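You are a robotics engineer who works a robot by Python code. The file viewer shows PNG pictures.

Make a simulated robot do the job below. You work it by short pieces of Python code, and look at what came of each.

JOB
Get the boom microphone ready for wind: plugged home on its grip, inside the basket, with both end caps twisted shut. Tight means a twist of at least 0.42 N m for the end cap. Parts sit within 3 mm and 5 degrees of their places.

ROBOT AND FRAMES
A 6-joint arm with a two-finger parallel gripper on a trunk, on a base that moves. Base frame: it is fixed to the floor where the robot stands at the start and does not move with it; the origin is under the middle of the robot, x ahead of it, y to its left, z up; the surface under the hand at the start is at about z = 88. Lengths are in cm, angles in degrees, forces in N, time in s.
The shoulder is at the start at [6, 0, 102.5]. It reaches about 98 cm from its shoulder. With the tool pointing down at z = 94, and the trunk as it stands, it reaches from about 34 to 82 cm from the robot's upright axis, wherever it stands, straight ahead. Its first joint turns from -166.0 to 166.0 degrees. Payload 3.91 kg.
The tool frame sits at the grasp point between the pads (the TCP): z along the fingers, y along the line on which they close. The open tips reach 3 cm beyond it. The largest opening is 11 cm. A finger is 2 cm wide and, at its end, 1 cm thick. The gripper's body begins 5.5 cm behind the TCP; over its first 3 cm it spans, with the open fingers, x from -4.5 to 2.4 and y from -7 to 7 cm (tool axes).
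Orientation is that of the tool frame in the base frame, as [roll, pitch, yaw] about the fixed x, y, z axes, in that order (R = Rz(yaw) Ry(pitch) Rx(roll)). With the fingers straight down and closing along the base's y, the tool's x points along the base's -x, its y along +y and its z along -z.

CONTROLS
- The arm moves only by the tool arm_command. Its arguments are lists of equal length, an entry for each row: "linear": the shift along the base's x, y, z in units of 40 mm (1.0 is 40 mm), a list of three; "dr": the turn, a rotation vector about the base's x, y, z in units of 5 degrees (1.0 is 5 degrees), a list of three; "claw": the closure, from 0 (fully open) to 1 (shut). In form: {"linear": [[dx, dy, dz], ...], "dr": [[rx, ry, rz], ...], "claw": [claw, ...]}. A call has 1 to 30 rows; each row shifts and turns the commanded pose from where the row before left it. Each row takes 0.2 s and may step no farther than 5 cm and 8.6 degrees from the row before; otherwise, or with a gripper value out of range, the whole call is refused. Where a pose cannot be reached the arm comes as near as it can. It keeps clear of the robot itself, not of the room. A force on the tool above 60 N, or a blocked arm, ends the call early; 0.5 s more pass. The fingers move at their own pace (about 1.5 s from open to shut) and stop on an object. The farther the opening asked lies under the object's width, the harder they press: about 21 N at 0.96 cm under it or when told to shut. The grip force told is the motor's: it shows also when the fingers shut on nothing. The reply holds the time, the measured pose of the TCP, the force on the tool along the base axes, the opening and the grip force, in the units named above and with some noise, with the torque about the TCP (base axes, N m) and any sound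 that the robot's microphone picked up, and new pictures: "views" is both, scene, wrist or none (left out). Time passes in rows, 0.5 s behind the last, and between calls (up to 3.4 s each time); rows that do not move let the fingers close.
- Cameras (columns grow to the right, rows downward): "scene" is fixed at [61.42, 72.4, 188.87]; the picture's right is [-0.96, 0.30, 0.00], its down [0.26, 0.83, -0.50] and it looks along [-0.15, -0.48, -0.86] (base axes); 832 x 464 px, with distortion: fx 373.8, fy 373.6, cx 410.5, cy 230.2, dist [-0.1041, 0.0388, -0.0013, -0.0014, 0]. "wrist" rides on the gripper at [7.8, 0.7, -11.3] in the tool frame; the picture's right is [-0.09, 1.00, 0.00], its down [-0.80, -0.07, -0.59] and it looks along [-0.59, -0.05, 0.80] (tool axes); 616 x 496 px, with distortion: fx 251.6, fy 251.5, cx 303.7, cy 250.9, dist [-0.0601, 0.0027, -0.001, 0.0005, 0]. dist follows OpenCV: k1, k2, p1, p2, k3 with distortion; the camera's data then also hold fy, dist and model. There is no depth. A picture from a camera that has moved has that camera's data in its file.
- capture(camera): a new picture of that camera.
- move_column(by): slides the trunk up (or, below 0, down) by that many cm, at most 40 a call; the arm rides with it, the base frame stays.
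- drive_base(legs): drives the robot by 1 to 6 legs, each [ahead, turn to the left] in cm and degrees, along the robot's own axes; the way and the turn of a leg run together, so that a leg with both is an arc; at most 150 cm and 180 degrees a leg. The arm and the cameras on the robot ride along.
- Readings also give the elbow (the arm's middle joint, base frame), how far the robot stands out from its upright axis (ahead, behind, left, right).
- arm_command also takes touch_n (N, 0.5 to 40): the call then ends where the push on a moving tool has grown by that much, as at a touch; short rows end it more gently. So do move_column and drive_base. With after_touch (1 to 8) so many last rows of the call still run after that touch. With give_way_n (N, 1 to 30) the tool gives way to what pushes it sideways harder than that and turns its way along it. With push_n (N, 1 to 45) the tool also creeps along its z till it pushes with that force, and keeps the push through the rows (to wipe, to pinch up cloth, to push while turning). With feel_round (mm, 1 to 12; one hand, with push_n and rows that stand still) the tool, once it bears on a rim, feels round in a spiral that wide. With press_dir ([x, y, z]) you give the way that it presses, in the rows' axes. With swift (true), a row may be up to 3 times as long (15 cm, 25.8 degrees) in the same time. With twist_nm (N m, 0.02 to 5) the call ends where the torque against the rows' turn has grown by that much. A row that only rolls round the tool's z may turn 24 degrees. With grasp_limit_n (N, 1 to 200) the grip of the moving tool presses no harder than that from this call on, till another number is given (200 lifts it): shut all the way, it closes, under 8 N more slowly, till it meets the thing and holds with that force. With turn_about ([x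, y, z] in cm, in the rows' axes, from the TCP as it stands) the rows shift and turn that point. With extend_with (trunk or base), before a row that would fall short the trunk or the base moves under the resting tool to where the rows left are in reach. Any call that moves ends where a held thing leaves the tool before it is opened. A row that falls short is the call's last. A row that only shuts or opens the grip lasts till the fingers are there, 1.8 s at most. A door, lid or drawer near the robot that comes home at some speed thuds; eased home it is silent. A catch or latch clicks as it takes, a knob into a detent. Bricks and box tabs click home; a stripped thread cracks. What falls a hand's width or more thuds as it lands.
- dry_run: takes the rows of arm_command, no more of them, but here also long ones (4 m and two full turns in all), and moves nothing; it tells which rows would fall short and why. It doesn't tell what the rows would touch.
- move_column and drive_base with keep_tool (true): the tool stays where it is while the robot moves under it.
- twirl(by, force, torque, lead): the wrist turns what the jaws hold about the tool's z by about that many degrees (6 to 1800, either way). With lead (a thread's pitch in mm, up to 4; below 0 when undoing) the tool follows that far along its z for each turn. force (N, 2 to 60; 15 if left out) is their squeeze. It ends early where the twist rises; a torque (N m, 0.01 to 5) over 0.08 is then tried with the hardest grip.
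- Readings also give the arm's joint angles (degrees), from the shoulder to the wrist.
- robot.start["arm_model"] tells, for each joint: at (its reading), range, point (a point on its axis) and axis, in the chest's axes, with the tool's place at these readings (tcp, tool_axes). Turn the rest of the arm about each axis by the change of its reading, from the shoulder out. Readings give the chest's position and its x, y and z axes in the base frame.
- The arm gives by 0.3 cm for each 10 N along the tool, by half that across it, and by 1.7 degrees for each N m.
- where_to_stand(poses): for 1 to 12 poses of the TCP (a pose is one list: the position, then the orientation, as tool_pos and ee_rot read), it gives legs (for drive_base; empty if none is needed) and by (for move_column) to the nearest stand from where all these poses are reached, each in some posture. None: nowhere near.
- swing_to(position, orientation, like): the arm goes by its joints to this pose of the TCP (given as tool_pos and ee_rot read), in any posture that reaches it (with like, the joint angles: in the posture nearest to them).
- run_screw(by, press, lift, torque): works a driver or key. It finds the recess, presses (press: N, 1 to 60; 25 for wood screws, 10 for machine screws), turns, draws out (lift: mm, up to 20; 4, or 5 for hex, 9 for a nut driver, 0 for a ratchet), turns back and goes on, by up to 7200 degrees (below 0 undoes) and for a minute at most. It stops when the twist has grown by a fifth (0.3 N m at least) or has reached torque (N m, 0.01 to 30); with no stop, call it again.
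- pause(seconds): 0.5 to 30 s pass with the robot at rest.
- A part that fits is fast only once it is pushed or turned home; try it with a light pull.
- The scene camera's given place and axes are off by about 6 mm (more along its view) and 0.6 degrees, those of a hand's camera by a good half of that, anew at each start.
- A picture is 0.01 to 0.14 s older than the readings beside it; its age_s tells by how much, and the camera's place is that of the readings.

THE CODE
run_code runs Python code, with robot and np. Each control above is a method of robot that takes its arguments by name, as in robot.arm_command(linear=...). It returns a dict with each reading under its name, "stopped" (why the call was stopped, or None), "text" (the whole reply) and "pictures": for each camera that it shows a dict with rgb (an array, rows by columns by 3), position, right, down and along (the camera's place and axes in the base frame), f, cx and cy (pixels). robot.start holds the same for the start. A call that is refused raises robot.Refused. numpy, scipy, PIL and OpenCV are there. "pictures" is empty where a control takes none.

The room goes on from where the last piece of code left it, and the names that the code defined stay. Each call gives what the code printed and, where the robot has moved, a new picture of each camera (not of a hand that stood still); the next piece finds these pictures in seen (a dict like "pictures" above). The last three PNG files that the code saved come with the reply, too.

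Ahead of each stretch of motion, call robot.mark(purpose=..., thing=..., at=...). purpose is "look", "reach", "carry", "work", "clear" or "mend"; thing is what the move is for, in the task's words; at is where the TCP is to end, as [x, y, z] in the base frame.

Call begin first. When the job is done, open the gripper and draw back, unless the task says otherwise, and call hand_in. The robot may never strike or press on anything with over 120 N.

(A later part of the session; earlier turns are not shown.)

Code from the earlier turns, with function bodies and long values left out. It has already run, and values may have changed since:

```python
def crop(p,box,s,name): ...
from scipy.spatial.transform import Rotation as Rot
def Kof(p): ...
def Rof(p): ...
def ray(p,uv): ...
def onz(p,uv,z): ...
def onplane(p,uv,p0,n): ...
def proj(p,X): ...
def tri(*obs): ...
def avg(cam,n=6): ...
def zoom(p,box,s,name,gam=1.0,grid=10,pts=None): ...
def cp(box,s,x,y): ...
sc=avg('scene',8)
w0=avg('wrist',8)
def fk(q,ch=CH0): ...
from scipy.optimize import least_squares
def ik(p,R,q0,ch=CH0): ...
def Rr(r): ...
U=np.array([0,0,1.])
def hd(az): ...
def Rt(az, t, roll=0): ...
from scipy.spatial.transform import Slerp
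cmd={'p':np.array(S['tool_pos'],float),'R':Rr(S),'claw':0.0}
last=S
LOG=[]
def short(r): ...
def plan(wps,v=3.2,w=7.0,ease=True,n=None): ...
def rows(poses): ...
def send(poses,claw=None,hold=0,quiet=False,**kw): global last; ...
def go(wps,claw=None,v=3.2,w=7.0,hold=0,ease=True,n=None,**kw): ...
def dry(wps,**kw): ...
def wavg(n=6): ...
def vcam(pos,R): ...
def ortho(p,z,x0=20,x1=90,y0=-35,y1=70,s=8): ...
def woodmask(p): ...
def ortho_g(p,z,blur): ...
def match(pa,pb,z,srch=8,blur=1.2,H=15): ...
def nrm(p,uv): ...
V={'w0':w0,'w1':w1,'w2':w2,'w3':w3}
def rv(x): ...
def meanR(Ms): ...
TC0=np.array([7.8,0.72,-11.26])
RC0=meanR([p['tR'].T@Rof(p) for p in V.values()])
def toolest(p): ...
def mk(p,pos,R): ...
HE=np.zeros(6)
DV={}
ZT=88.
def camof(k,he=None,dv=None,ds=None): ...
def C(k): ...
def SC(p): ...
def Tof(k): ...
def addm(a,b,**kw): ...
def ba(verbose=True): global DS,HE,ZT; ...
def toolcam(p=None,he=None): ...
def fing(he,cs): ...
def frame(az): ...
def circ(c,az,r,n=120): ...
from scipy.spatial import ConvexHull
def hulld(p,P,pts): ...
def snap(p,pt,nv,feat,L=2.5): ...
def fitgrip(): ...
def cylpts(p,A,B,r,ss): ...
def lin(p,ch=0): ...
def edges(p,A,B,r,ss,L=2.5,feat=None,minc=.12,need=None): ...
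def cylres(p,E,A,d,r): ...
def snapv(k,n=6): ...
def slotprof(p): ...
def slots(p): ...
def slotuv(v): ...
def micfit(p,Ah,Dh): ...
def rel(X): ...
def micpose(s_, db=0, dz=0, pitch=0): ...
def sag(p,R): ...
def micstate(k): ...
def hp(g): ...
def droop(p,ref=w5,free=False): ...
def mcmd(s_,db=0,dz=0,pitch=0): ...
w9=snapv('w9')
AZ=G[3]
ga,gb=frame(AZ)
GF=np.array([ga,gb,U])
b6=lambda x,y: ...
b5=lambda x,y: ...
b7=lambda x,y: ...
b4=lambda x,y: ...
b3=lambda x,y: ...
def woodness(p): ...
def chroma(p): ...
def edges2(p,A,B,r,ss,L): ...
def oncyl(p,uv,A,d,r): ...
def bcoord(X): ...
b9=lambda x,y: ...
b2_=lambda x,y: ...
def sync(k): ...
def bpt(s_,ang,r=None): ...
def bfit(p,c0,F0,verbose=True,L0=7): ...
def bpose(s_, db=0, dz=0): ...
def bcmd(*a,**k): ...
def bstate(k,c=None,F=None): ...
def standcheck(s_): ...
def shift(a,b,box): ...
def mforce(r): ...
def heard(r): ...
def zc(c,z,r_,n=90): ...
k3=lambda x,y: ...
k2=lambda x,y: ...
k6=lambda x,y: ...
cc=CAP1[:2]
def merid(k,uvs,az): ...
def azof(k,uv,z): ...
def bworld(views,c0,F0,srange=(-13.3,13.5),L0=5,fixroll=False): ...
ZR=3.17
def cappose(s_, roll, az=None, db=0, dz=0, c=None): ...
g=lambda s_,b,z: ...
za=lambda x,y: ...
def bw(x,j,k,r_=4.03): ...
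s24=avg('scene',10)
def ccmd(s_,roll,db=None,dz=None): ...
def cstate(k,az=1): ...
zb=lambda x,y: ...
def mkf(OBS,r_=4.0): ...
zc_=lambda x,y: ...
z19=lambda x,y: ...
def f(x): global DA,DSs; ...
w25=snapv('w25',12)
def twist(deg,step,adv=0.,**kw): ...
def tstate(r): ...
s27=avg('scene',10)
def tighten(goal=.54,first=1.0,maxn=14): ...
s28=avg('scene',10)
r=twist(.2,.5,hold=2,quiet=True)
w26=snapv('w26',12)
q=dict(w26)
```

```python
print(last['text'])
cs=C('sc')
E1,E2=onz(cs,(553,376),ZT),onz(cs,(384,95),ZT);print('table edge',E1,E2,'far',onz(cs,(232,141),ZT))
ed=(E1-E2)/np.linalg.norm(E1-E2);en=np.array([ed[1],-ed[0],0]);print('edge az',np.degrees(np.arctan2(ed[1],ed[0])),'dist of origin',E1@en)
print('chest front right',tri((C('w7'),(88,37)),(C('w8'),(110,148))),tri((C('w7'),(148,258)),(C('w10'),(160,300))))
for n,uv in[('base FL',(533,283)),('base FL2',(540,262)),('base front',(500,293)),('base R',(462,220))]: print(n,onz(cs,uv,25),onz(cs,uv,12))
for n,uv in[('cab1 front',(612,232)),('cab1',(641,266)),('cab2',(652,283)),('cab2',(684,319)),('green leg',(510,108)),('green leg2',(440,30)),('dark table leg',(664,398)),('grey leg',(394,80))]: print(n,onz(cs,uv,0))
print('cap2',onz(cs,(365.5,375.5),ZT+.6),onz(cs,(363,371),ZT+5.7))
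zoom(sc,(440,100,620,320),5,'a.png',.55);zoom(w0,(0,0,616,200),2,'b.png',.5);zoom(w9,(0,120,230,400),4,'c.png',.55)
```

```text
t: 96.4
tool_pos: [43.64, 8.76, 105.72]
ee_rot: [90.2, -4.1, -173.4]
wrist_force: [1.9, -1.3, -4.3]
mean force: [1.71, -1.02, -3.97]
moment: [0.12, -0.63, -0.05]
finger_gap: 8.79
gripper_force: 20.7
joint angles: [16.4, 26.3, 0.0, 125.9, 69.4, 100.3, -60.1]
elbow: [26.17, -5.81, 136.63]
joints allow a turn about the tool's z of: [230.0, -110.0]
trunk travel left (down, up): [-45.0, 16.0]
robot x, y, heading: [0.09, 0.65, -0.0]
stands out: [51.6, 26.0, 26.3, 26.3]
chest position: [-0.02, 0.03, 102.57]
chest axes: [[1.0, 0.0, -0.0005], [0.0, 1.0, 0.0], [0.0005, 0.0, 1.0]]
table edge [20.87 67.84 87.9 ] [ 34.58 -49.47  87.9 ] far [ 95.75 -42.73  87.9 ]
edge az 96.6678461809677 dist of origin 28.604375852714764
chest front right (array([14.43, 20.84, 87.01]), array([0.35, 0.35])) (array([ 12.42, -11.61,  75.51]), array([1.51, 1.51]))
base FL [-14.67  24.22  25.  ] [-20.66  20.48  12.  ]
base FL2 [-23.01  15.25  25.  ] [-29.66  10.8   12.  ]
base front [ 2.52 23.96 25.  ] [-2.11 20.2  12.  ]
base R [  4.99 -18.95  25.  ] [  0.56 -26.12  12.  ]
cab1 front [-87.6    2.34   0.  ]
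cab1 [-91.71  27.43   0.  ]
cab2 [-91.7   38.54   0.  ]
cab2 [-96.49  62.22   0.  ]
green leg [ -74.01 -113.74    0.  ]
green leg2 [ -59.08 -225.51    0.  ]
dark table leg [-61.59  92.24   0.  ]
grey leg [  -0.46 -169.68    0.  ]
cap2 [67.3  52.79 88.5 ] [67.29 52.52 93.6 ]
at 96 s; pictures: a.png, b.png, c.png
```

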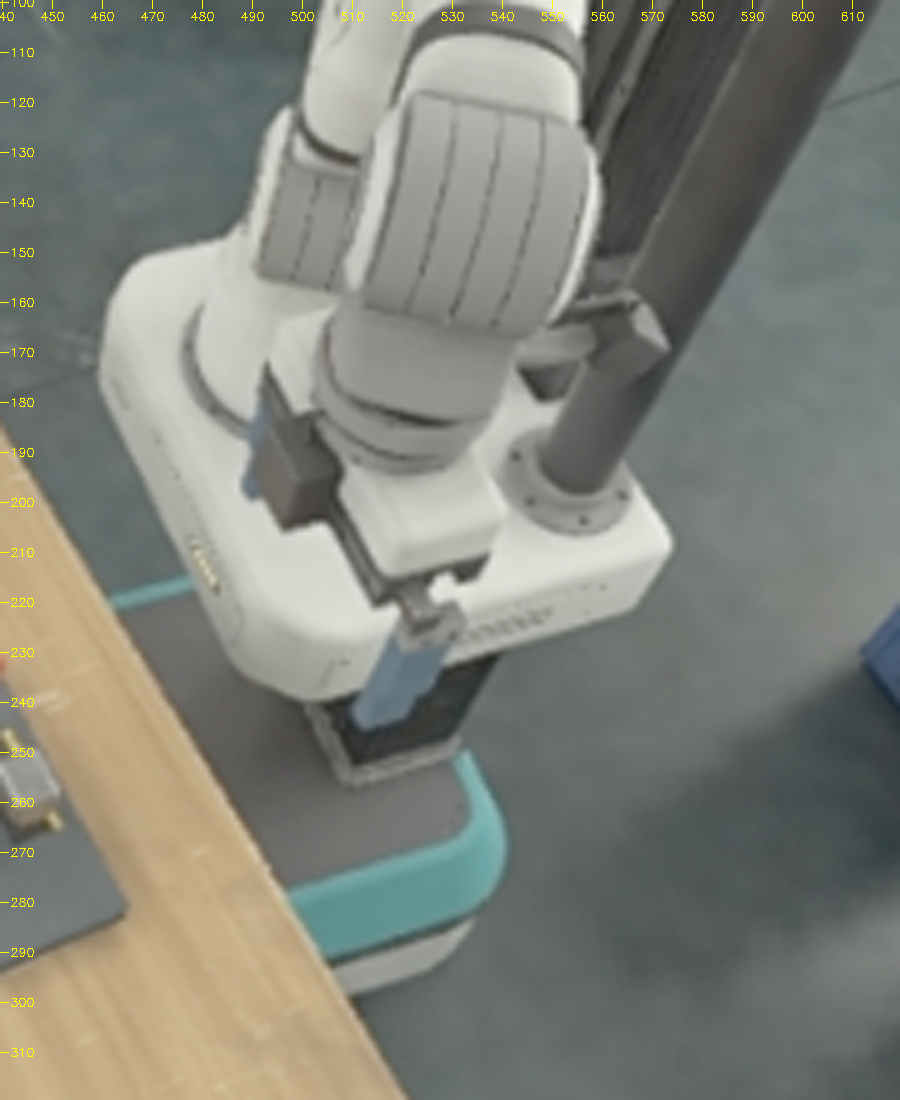

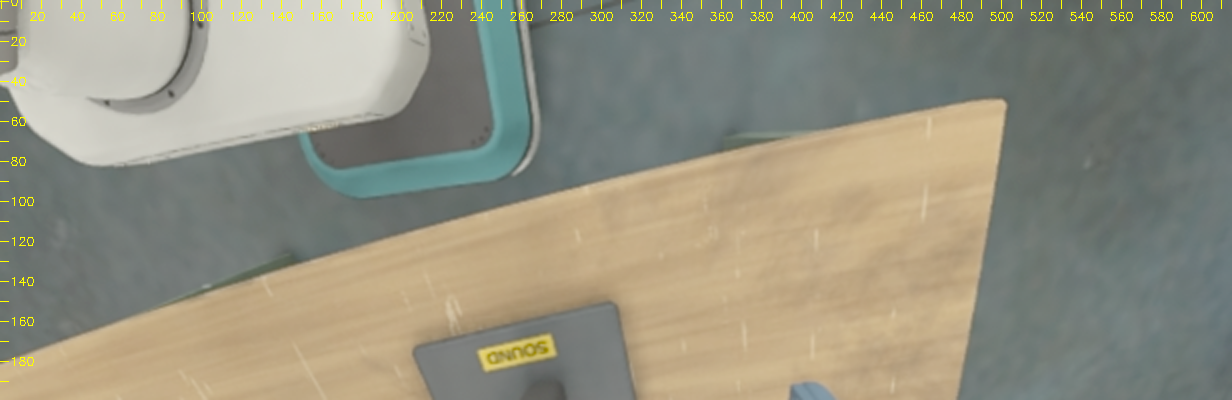

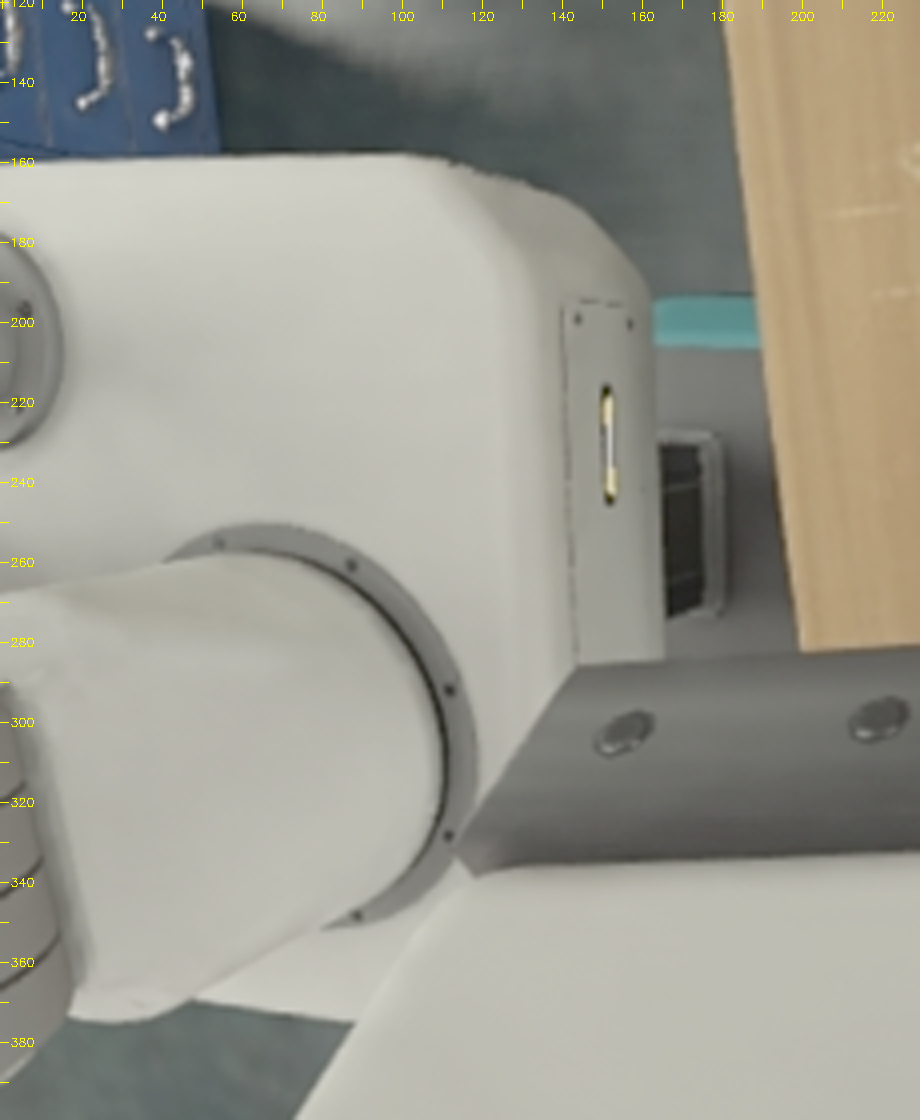

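```python
print('legs',onz(C('w0'),(362,68),0),onz(C('w0'),(147,127),0))
def ik2(p,R,q0,base):
    Q=rv([0,0,np.radians(base[2])]);return ik(Q.T@(np.array(p)-[base[0],base[1],0]),Q.T@R,q0,np.array([0,0,102.55]))
base=(-2.5,31.5,91)
print('cap2',*ik2((67.3,52.7,91.05),Rt(220,0),[78,50,0,60,0,70,0],base))
for s_,roll in((22,20),(18.2,20),(18.2,90),(17.2,20)):
    p_,R_=cappose(s_,roll,az=AZ+180);print(s_,roll,*ik2(p_,R_,[60,30,0,120,-65,100,0],base))
for b_ in((0,0,0),(-2.5,-2.5,91)): print(*ik2((64,14,108),Rt(205,0),[b_[2]-10,30,0,80,0,70,0],b_))
p0,R0=cmd['p'].copy(),cmd['R'].copy();R1_=Rt(205,0);Rm=Slerp([0,1],Rot.from_matrix([R0,R1_]))
W=[(p0-ga*4.5+gb*.5,R0),(p0-ga*7+gb*4+U*2,Rm(.15).as_matrix()),((58,4,110),Rm(.6).as_matrix()),((64,14,108),R1_)]
P=plan(W,v=3.,w=7.2);q=last['joint angles'];print(len(P))
for a,B in P:
    q,e=ik(a,B,q);print(rel(a+B[:,2]*3),q.round(0),round(e,2))
```

```text
legs [22.76 62.6   0.  ] [ 36.26 -44.18   0.  ]
cap2 [ 78.74  57.     0.    53.83   0.    69.17 -27.74] 3.557708685068561e-14
22 20 [ 56.9   32.13   0.   114.95 -66.62 104.41  -9.92] 1.8535918267613874e-08
18.2 20 [ 61.1   30.66   0.   117.97 -70.04 101.76  -9.3 ] 3.438671902907725e-09
18.2 90 [ 61.1   30.66   0.   117.97 -70.04 101.76  60.7 ] 9.869120583355906e-14
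17.2 20 [ 62.25  30.32   0.   118.67 -70.99 101.08  -9.15] 3.2535553958654046e-09
[-13.58  29.75   0.    76.8   -0.    73.45 -11.42] 5.2662604675420136e-09
[ 82.05  43.4    0.    53.24   0.    83.36 -16.05] 1.0959405110590365e-09
17
[-8.55  0.08  0.25] [ 18.  27.   0. 125.  68. 101. -59.] 0.0
[-10.63   0.25   0.25] [ 20.  28.   0. 123.  66. 103. -58.] 0.0
[-12.6    1.07   0.28] [ 22.  28.   0. 120.  63. 103. -57.] 0.0
[-14.06   2.89   1.16] [ 22.  27.   0. 114.  60. 101. -53.] 0.0
[-14.59   4.68   1.66] [ 20.  26.   0. 109.  57.  98. -49.] 0.0
[-14.81   6.33   1.9 ] [ 19.  25.   0. 105.  54.  96. -46.] 0.0
[-14.94   7.97   2.11] [ 17.  24.   0. 101.  50.  93. -44.] 0.0
[-15.01   9.57   2.25] [ 15.  24.   0.  97.  46.  91. -41.] 0.0
[-15.02  11.11   2.3 ] [ 12.  24.   0.  93.  41.  88. -38.] 0.0
[-14.98  12.58   2.25] [ 10.  24.   0.  90.  36.  86. -36.] 0.0
[-14.85  13.97   2.06] [  7.  25.   0.  87.  31.  83. -33.] 0.0
[-14.21  15.36   1.76] [  4.  25.   0.  85.  26.  81. -30.] 0.0
[-13.03  16.77   1.36] [ -0.  25.   0.  83.  20.  78. -26.] 0.0
[-11.44  18.17   0.85] [ -4.  26.   0.  81.  14.  76. -22.] 0.0
[-9.55 19.54  0.26] [ -9.  28.   0.  79.   7.  74. -17.] 0.0
[-8.17 20.43 -0.19] [-12.  29.   0.  78.   2.  74. -13.] 0.0
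[-7.47 20.85 -0.43] [-13.  30.   0.  77.  -0.  73. -12.] 0.0
at 96 s; pictures: none, as the robot has not moved
```

```python
robot.mark(purpose='clear',thing='front end cap',at=[64,14,108])
pz=p0-U*.08;Rz=R0@Rot.from_euler('z',-.8,degrees=True).as_matrix()
r=send([(pz,Rz)]+P,claw=[.08]+[0]*len(P))
w27=snapv('w27');print([addm(a,'w27') for a in('w1','w2','w3','w8','w10','w19')],addm('w27','sc',blur=2.));ba(False);sync('w27');print(DV['w27'][:3],HE[:3],ZT)
s29=avg('scene',10);print(shift(s24,s29,(455,272,472,290))[0],shift(s24,s29,(432,255,466,272))[0])
zoom(s29,(380,160,475,305),7,'a.png',.7)
```

```text
stopped: None | t=101.0 tool_pos=[63.95, 13.92, 107.99] ee_rot=[179.9, 0.0, -154.3] wrist_force=[0.1, -0.2, -0.5] moment=[0.01, 0.01, 0.01] finger_gap=10.99 gripper_force=0.1 joint angles=[-13.5, 29.6, 0.0, 77.0, -0.1, 73.4, -12.1] chest position=[-0.06, 0.03, 102.57]
   > joints allow a turn about the tool's z of: [180.0, -160.0]
[13, 21, 6, 19, 18, 42] 62
cmd-true [0.09 0.07 0.06] [ 0.1   0.   -0.62]
[-0.04 -0.01 -0.05] [-0.16 -0.16 -0.21] 87.91504771831497
[-0.05  0.  ] [-0.03 -0.03]
at 101 s; pictures: scene, wrist, a.png
```

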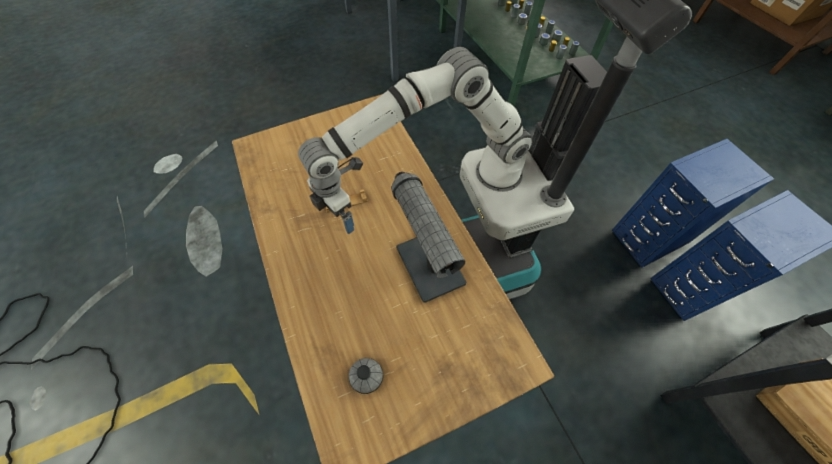

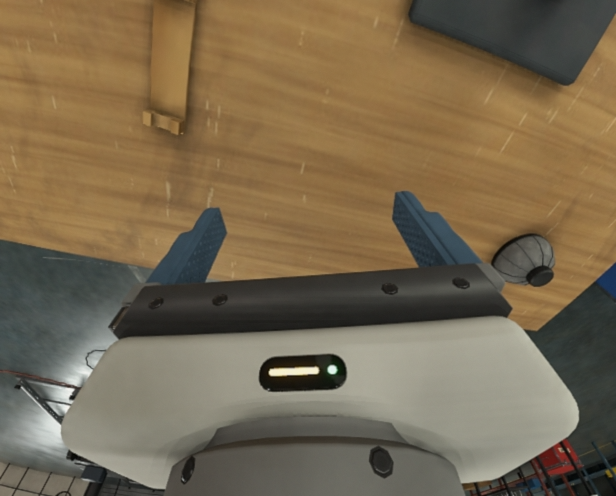

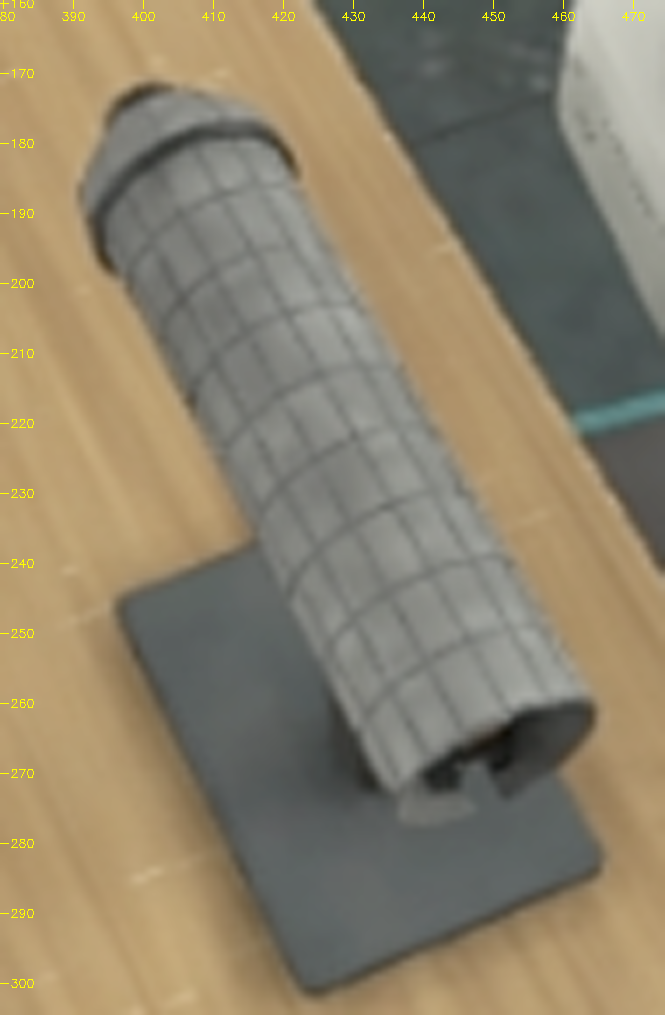

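```python
robot.mark(purpose='reach',thing='rear end cap',at=[67.3,52.7,91.05])
r=robot.drive_base(legs=[[0,94]],keep_tool=True);last=r;LOG.append(r);print(r['text'])
```

```text
t: 115.0
tool_pos: [64.13, 12.32, 107.9]
ee_rot: [-179.6, -0.2, -156.0]
wrist_force: [-0.7, 0.2, 0.0]
moment: [0.0, 0.0, -0.01]
finger_gap: 10.99
gripper_force: 0.0
joint angles: [86.3, 31.6, 0.0, 73.7, -0.3, 74.6, -18.3]
elbow: [27.68, 8.88, 134.56]
trunk travel left (down, up): [-45.0, 16.0]
robot x, y, heading: [3.76, 0.52, 92.0]
stands out: [26.0, 26.0, 26.3, 65.5]
chest position: [3.89, 0.42, 102.37]
chest axes: [[-0.0343, 0.9994, -0.0001], [-0.9994, -0.0343, 0.0001], [0.0001, 0.0001, 1.0]]
at 115 s; pictures: scene, wrist
```

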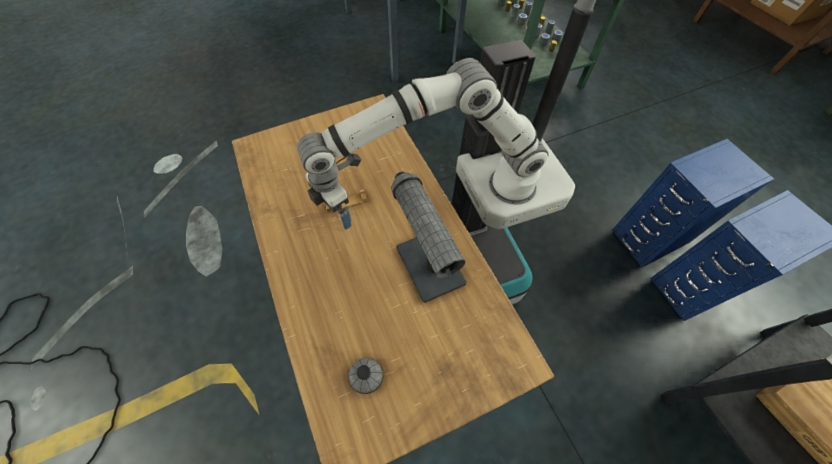

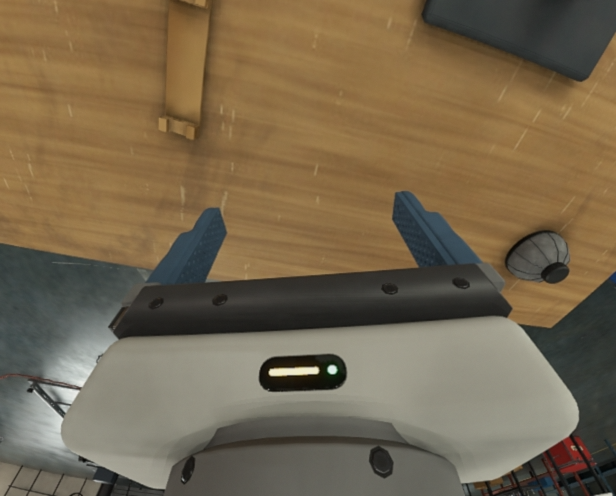

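```python
s30=avg('scene',6);cs=SC(s30)
for uv in[(457,158),(470,190),(486,222)]:
    X=onz(cs,uv,84);print(X,'to the edge',(E1-X)@en)
gap=min((E1-onz(cs,uv,87))@en for uv in[(457,158),(470,190),(486,222)]);print(gap)
if gap>4.5:
    r=robot.drive_base(legs=[[28,6]]);last=r;LOG.append(r);print(r['text'])
```

```text
[ 16.95 -12.24  84.  ] to the edge 13.18610236134414
[17.91  2.87 84.  ] to the edge 10.482815645479016
[17.76 16.69 84.  ] to the edge 9.02344357436908
7.615702421097456
t: 117.1
tool_pos: [60.3, 46.93, 108.03]
ee_rot: [-179.6, 0.0, -150.1]
wrist_force: [-0.1, 0.5, 0.1]
moment: [-0.04, -0.01, 0.04]
finger_gap: 10.99
gripper_force: 0.1
joint angles: [86.2, 31.6, 0.0, 73.7, -0.4, 74.6, -18.3]
elbow: [24.42, 39.88, 134.37]
trunk travel left (down, up): [-45.0, 16.0]
robot x, y, heading: [1.89, 28.86, 97.8]
stands out: [26.0, 26.0, 26.3, 65.5]
chest position: [1.37, 28.97, 102.43]
chest axes: [[-0.1355, 0.9908, -0.0014], [-0.9908, -0.1355, 0.0001], [-0.0001, 0.0014, 1.0]]
at 117 s; pictures: scene, wrist
```

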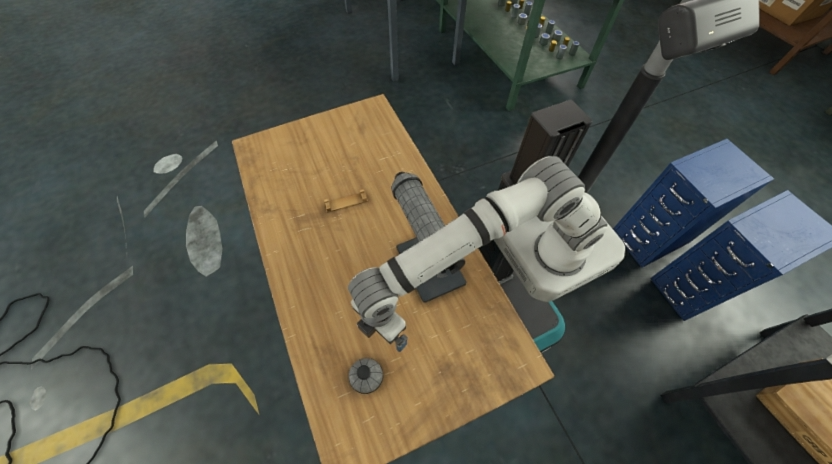

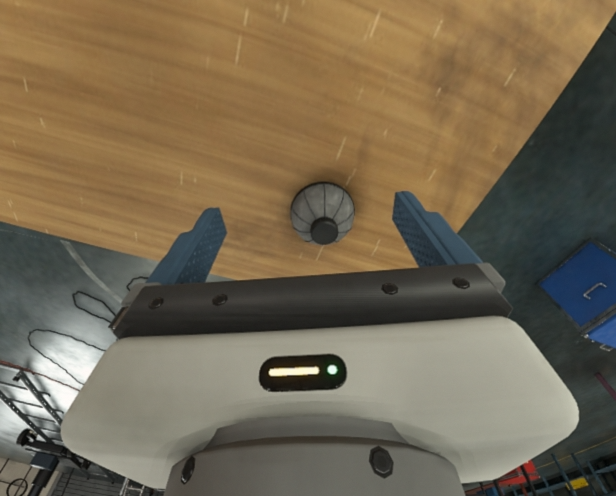

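```python
def fkr(r):
    a,B=fk(r['joint angles'],np.zeros(3));Q=np.array(r['chest axes']).T;u_,_,vt=np.linalg.svd(Q);Q=u_@vt
    return Q@a+np.array(r['chest position']),Q@B
def toolest(p):
    r=p['rd'];a,B=fkr(r);Rc_=Rof(p)@RC0.T;R=meanR([Rr(r),B,Rc_]);return (np.array(r['tool_pos'])+a+p['position']-R@TC0)/3,R
w28=snapv('w28');print(fkr(last)[0]-last['tool_pos'])
for a in('w0','w27','w10','sc'):
    M=match(C(a),C('w28'),ZT,blur=2. if a=='sc' else 1.2);print(a,len(M),np.median([onz(C('w28'),m[1],ZT)-onz(C(a),m[0],ZT) for m in M],0) if M else None)
print([addm(a,'w28') for a in('w0','w1','w10','w27')],addm('w28','sc',blur=2.));ba(False);print(DV['w28'][:3],np.degrees(DV['w28'][3:]),HE[:3],ZT)
def capfit(k,c0):
    cam=C(k);F=np.log(cam['rgb'][...,0].astype(float)+5);c=np.array(c0,float)
    prof=[(0,4.38),(.72,4.38),(2.35,4.03),(3.65,3.08),(5.5,1.72)]
    for L in(4,2.5,2.5):
        P=np.concatenate([zc(c,ZT+h,r_,120) for h,r_ in prof]);uv=proj(cam,P);H=ConvexHull(uv);E=[]
        for sx,eq in zip(H.simplices,H.equations):
            m=uv[sx].mean(0)
            if m[1]<262: E.append(snap(cam,m,eq[:2],F,L)[0])
        E=np.array(E)
        s=least_squares(lambda x:hulld(cam,np.concatenate([zc(x,ZT+h,r_+x[2],120) for h,r_ in prof]),E),np.r_[c,0.01],diff_step=None,loss='soft_l1',f_scale=.4);c=s.x[:2]
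    print(k,s.x,np.median(np.abs(s.fun)).round(2));return c
capfit('w20',cc);c2=capfit('w28',(67.3,52.7))
zoom(w28,(280,172,365,255),10,'a.png',.6,pts=proj(C('w28'),np.r_[zc(c2,ZT,4.38,40),zc(c2,93.45,1.73,24)]))
```

```text
[-0.05  0.1  -0.14]
w0 8 [0.06 0.01 0.  ]
w27 43 [0.05 0.   0.  ]
w10 23 [0.05 0.01 0.  ]
sc 52 [ 0.06 -0.02  0.  ]
[8, 25, 23, 43] 55
[-0.03 -0.    0.03] [-0.    0.04 -0.01] [-0.16 -0.16 -0.21] 87.91372883209252
w20 [ 51.28 -19.69  -0.02] 0.42
w28 [67.36 52.69 -0.06] 0.37
at 117 s; pictures: a.png
```

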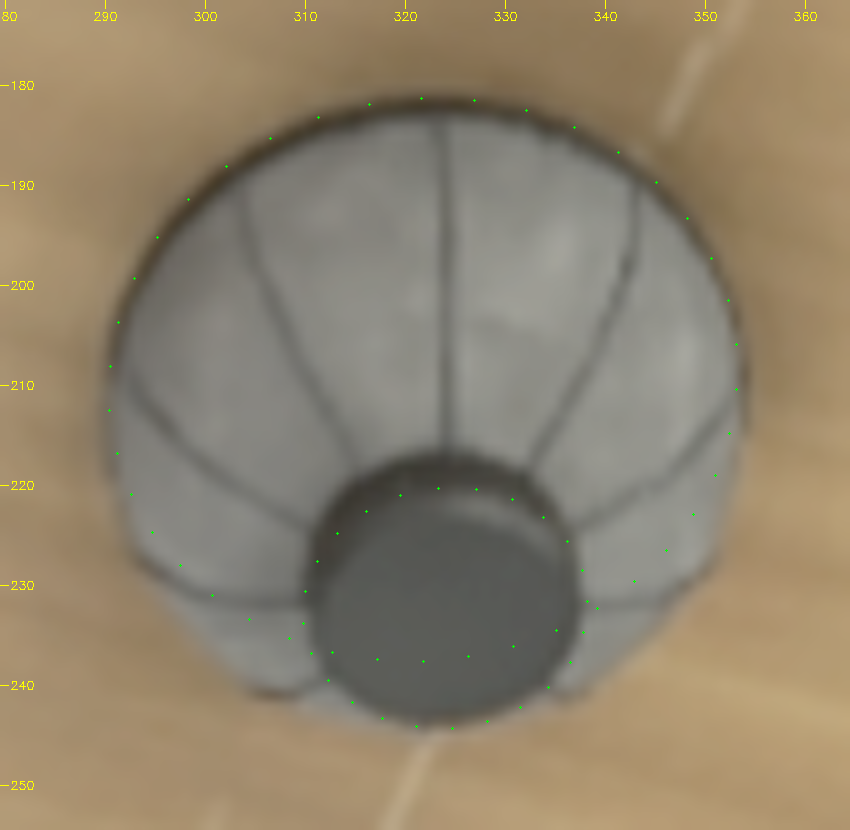

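```python
t,R=Tof('w28');cmd['p'],cmd['R']=t.copy(),R.copy()
AZ2=222.;pc=np.array([67.33,52.69,87.88+3.17])
robot.mark(purpose='reach',thing='rear end cap',at=pc.tolist())
r=go([(pc+np.array([-.5,-.4,8]),Rt(AZ2-1,0)),(pc+U*1.0,Rt(AZ2,0))],v=2.8,claw=.02)
w29=snapv('w29');print([addm(a,'w29') for a in('w27','w28')],addm('w29','sc',blur=2.));ba(False);sync('w29');print(DV['w29'][:3]);c2=capfit('w29',c2);print(Tof('w29')[0]-np.r_[c2,pc[2]])
capfit('w21',cc);print(Tof('w21')[0])
```

```text
stopped: None | t=119.5 tool_pos=[67.34, 52.57, 92.0] ee_rot=[179.6, 0.0, -138.1] wrist_force=[-0.7, 0.8, -0.1] moment=[-0.04, 0.0, 0.01] finger_gap=10.99 gripper_force=0.1 joint angles=[83.0, 51.9, 0.0, 62.2, 0.3, 66.1, -27.2] chest position=[1.41, 28.85, 102.48]
   > joints allow a turn about the tool's z of: [200.0, -140.0]
[2, 5] 16
cmd-true [-0.02  0.12  0.01] [-0.24 -0.25  0.09]
[-0.01 -0.    0.02]
w29 [67.37 52.69 -0.01] 0.45
[-0.02 -0.13  0.99]
w21 [ 51.24 -19.72  -0.02] 0.24
[ 51.23 -19.78  91.06]
at 119 s; pictures: scene, wrist
```

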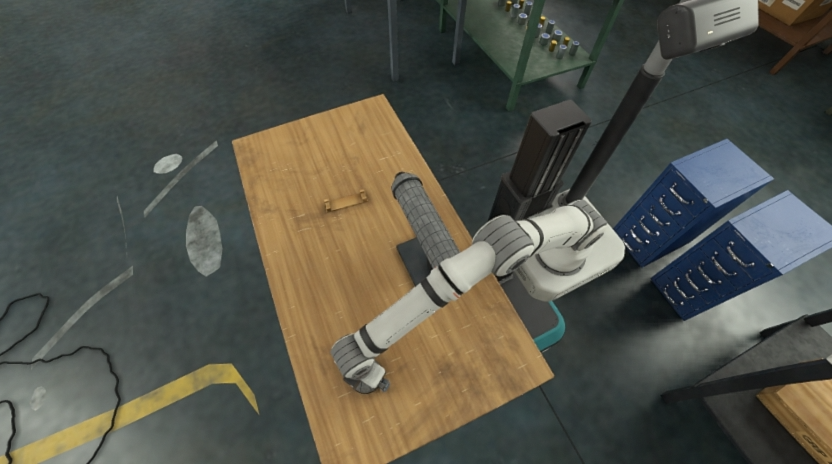

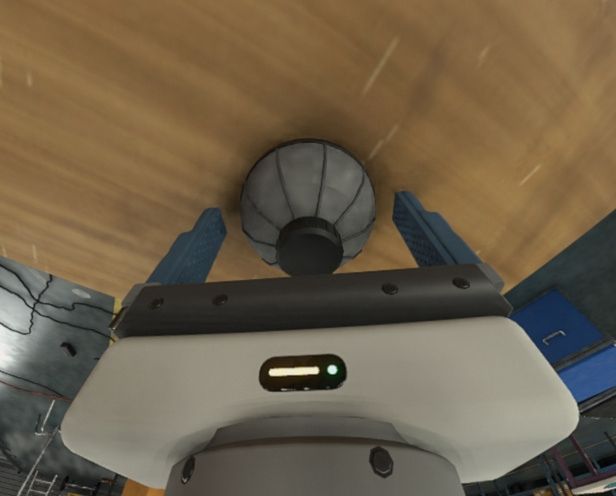

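```python
offP=np.array([-.02,.12,.01]);offR=rv(np.radians([-.24,-.25,.09]));pc=np.r_[c2,pc[2]]
P=plan([(pc+offP,offR@Rt(AZ2,0))],v=.5)
r=send(P+[P[-1]]*2,claw=[.04]*len(P)+[1,1])
w30=snapv('w30');sync('w30')
def capin(k):
    cam=toolcam(V[k]);F=np.log(cam['rgb'][...,0].astype(float)+5);c=np.zeros(2);prof=[(0,4.38),(.72,4.38),(2.35,4.03),(3.65,3.08)]
    for L in(3,2.5):
        uv=proj(cam,np.concatenate([zc(c,ZR-h,r_,120) for h,r_ in prof]));H=ConvexHull(uv)
        E=np.array([snap(cam,uv[sx].mean(0),eq[:2],F,L)[0] for sx,eq in zip(H.simplices,H.equations) if uv[sx].mean(0)[1]<185])
        s=least_squares(lambda x:hulld(cam,np.concatenate([zc(x,ZR-h,r_,120) for h,r_ in prof]),E),c+.01,diff_step=None,loss='soft_l1',f_scale=.4);c=s.x
    return c
print('in hand',capin('w22'),capin('w30'))
ROLL1=20;AZR=AZ+180
p_,R_=cappose(21.6,ROLL1,az=AZR,db=.03,dz=.15)
p0,R0=cmd['p'].copy(),cmd['R'].copy();Rm=Slerp([0,1],Rot.from_matrix([R0,R_]))
W=[(p0+U*3.5+np.array([-.5,0,0]),Rm(.02).as_matrix()),((55,51.5,102.5),Rm(.45).as_matrix()),(p_+ga*3+gb*1.5,Rm(.92).as_matrix()),(p_+offP,offR@R_)]
P=plan(W,v=2.8,w=7.2);print(len(P));q=last['joint angles'];base=(1.41,28.85,97.8)
for a,B in P:
    q,e=ik2(a,B,q,base);print(rel(a+B[:,2]*ZR),q.round(0),round(e,2))
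L,D=rows(P);print(robot.dry_run(linear=L,dr=D,claw=[1]*len(L))['text'])
```

```text
stopped: None | t=121.1 tool_pos=[67.41, 52.67, 91.08] ee_rot=[-179.9, 0.2, -137.9] wrist_force=[-0.6, -0.9, 0.5] moment=[0.01, -0.03, 0.04] finger_gap=8.77 gripper_force=21.4 joint angles=[82.8, 52.4, 0.0, 62.9, 0.1, 64.5, -27.1] chest position=[1.41, 28.85, 102.48]
   > mean force: [-0.22, -0.2, 0.68]
   > joints allow a turn about the tool's z of: [200.0, -140.0]
cmd-true [-0.06  0.07  0.05] [-0.33 -0.04 -0.02]
in hand [0.01 0.01] [ 0.01 -0.03]
17
[ 30.63  28.76 -16.58] [ 82.  52.   0.  62.  -1.  66. -27.] 0.0
[ 30.61  28.48 -14.75] [ 82.  51.   0.  62.  -2.  68. -26.] 0.0
[ 30.42  27.66 -12.77] [ 81.  50.   0.  60.  -6.  72. -25.] 0.0
[ 30.14  26.09 -11.02] [ 79.  48.   0.  61. -12.  77. -23.] 0.0
[29.85 23.97 -9.41] [ 77.  46.   0.  64. -17.  80. -22.] 0.0
[29.54 21.53 -7.96] [ 74.  44.   0.  68. -23.  83. -21.] 0.0
[29.23 19.   -6.68] [ 72.  42.   0.  72. -28.  85. -19.] 0.0
[28.89 16.61 -5.59] [ 70.  40.   0.  76. -32.  88. -18.] 0.0
[28.52 14.38 -4.63] [ 68.  38.   0.  80. -37.  91. -17.] 0.0
[28.13 11.92 -3.68] [ 65.  36.   0.  85. -41.  93. -16.] 0.0
[27.67  9.35 -2.77] [ 63.  35.   0.  91. -45.  96. -14.] 0.0
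[27.1   6.84 -1.92] [ 61.  33.   0.  96. -48.  98. -13.] 0.0
[26.38  4.54 -1.18] [ 60.  32.   0. 101. -51. 101. -12.] 0.0
[25.48  2.59 -0.58] [ 58.  31.   0. 106. -54. 103. -10.] 0.0
[24.29  1.15 -0.16] [ 58.  31.   0. 111. -58. 105.  -9.] 0.0
[22.63  0.37  0.07] [ 58.  31.   0. 115. -61. 106.  -8.] 0.0
[21.72  0.03  0.17] [ 59.  31.   0. 117. -62. 106.  -8.] 0.0
every row is in reach
at 121 s; pictures: scene, wrist
```

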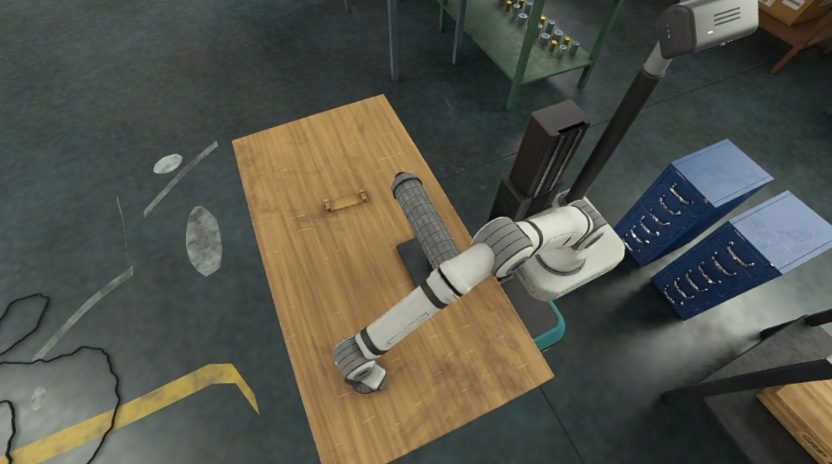

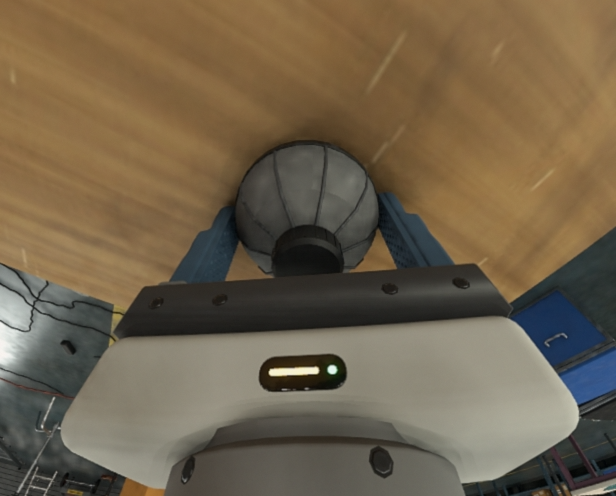

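```python
p_,R_=cappose(21.8,ROLL1,az=AZR,db=.03,dz=.15);offP=np.array([-.04,.08,.03]);offR=rv(np.radians([-.2,-.1,0]))
W=[(p0+U*3.5+np.array([-.5,0,0]),Rm(.02).as_matrix()),((55,51.5,102.5),Rm(.45).as_matrix()),(p_+ga*3+gb*1.5,Rm(.92).as_matrix()),(p_+offP,offR@R_)]
robot.mark(purpose='carry',thing='rear end cap',at=p_.tolist())
r=send(plan(W,v=2.8,w=7.2))
w31=snapv('w31',16);sync('w31');cstate('w31')
zoom(w31,(230,75,390,200),8,'a.png',.7,pts=proj(C('w31'),circ(g(18.95,.03,.1),AZ,3.9,60)))
s31=avg('scene',10);zoom(s31,(400,225,490,320),10,'b.png',.7)
```

```text
stopped: None | t=125.0 tool_pos=[39.42, 43.87, 105.61] ee_rot=[-89.4, -70.1, -173.6] wrist_force=[-0.3, -0.4, -0.5] moment=[0.02, -0.02, -0.03] finger_gap=8.77 gripper_force=21.1 joint angles=[58.9, 30.9, 0.0, 116.9, -62.3, 106.6, -8.3] chest position=[1.41, 28.86, 102.48]
   > joints allow a turn about the tool's z of: [180.0, -160.0]
cmd-true [-0.1  -0.06 -0.02] [ 0.   -0.2  -0.13]
rim [21.93  0.11  0.21] tilt [0.13 0.19] F [-0.36 -0.35 -0.5 ] M [-0.02  0.02 -0.03]
at 125 s; pictures: scene, wrist, a.png, b.png
```

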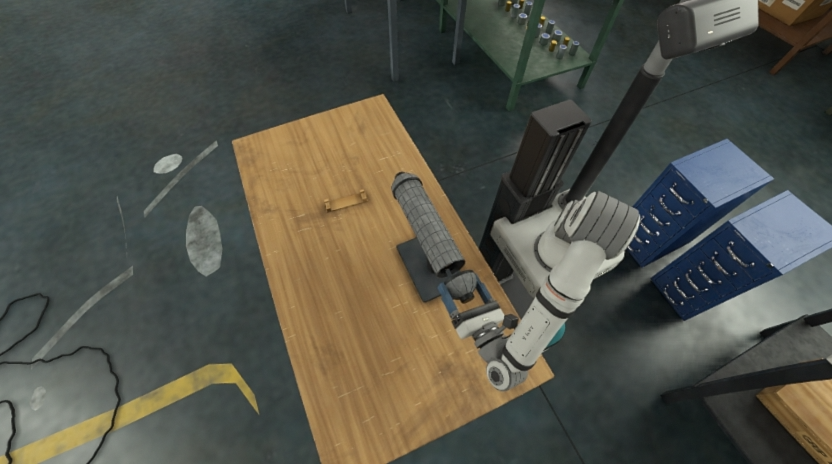

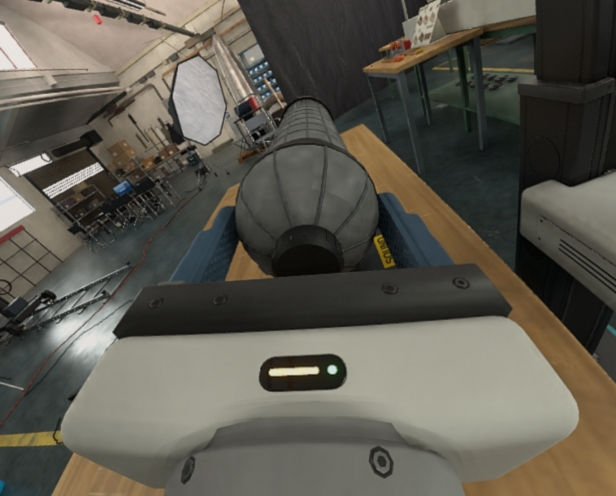

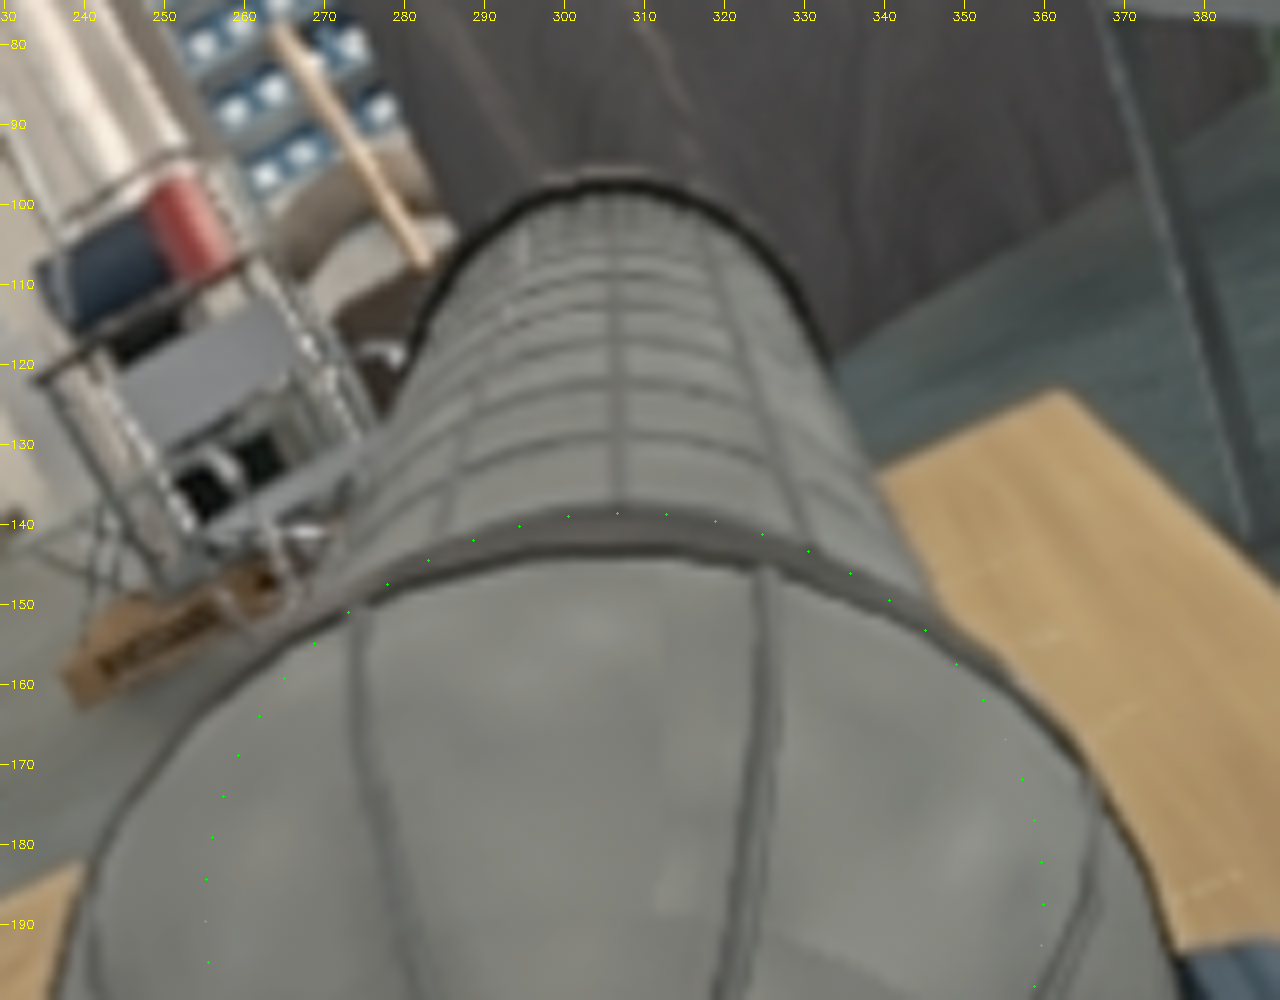

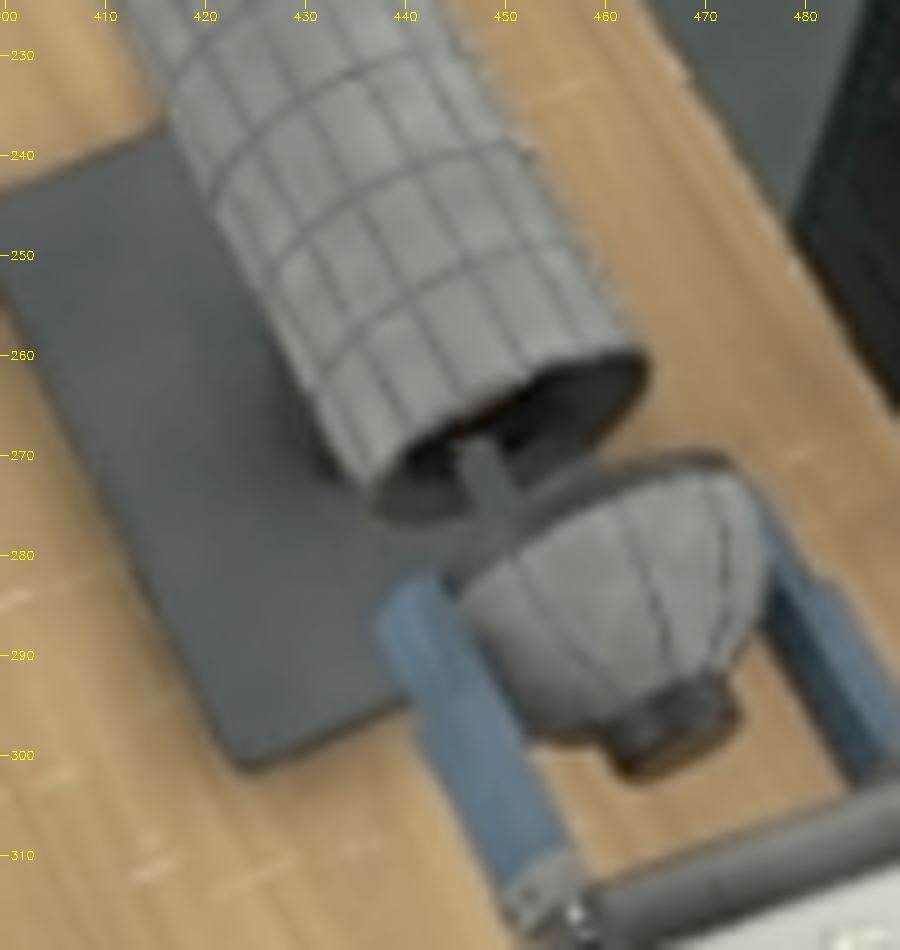

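```python
def enh(p,box,name,s=13):
    a=p['rgb'].astype(float);sub=a[box[1]+15:box[1]+45,box[0]+30:box[0]+60];m=np.median(sub)
    q=dict(p);q['rgb']=np.clip(128+(a-m)*(230/m),0,255).astype(np.uint8);zoom(q,box,s,name,1.)
enh(w26,(260,92,355,160),'a.png');enh(w31,(260,92,355,160),'b.png')
print(shift(w30,w31,(285,215,330,250)),shift(w30,w31,(265,150,340,175)))
```

```text
(array([ 0.37, -0.23]), 0.16) (array([ 0.03, -0.05]), 0.121)
at 125 s; pictures: a.png, b.png
```

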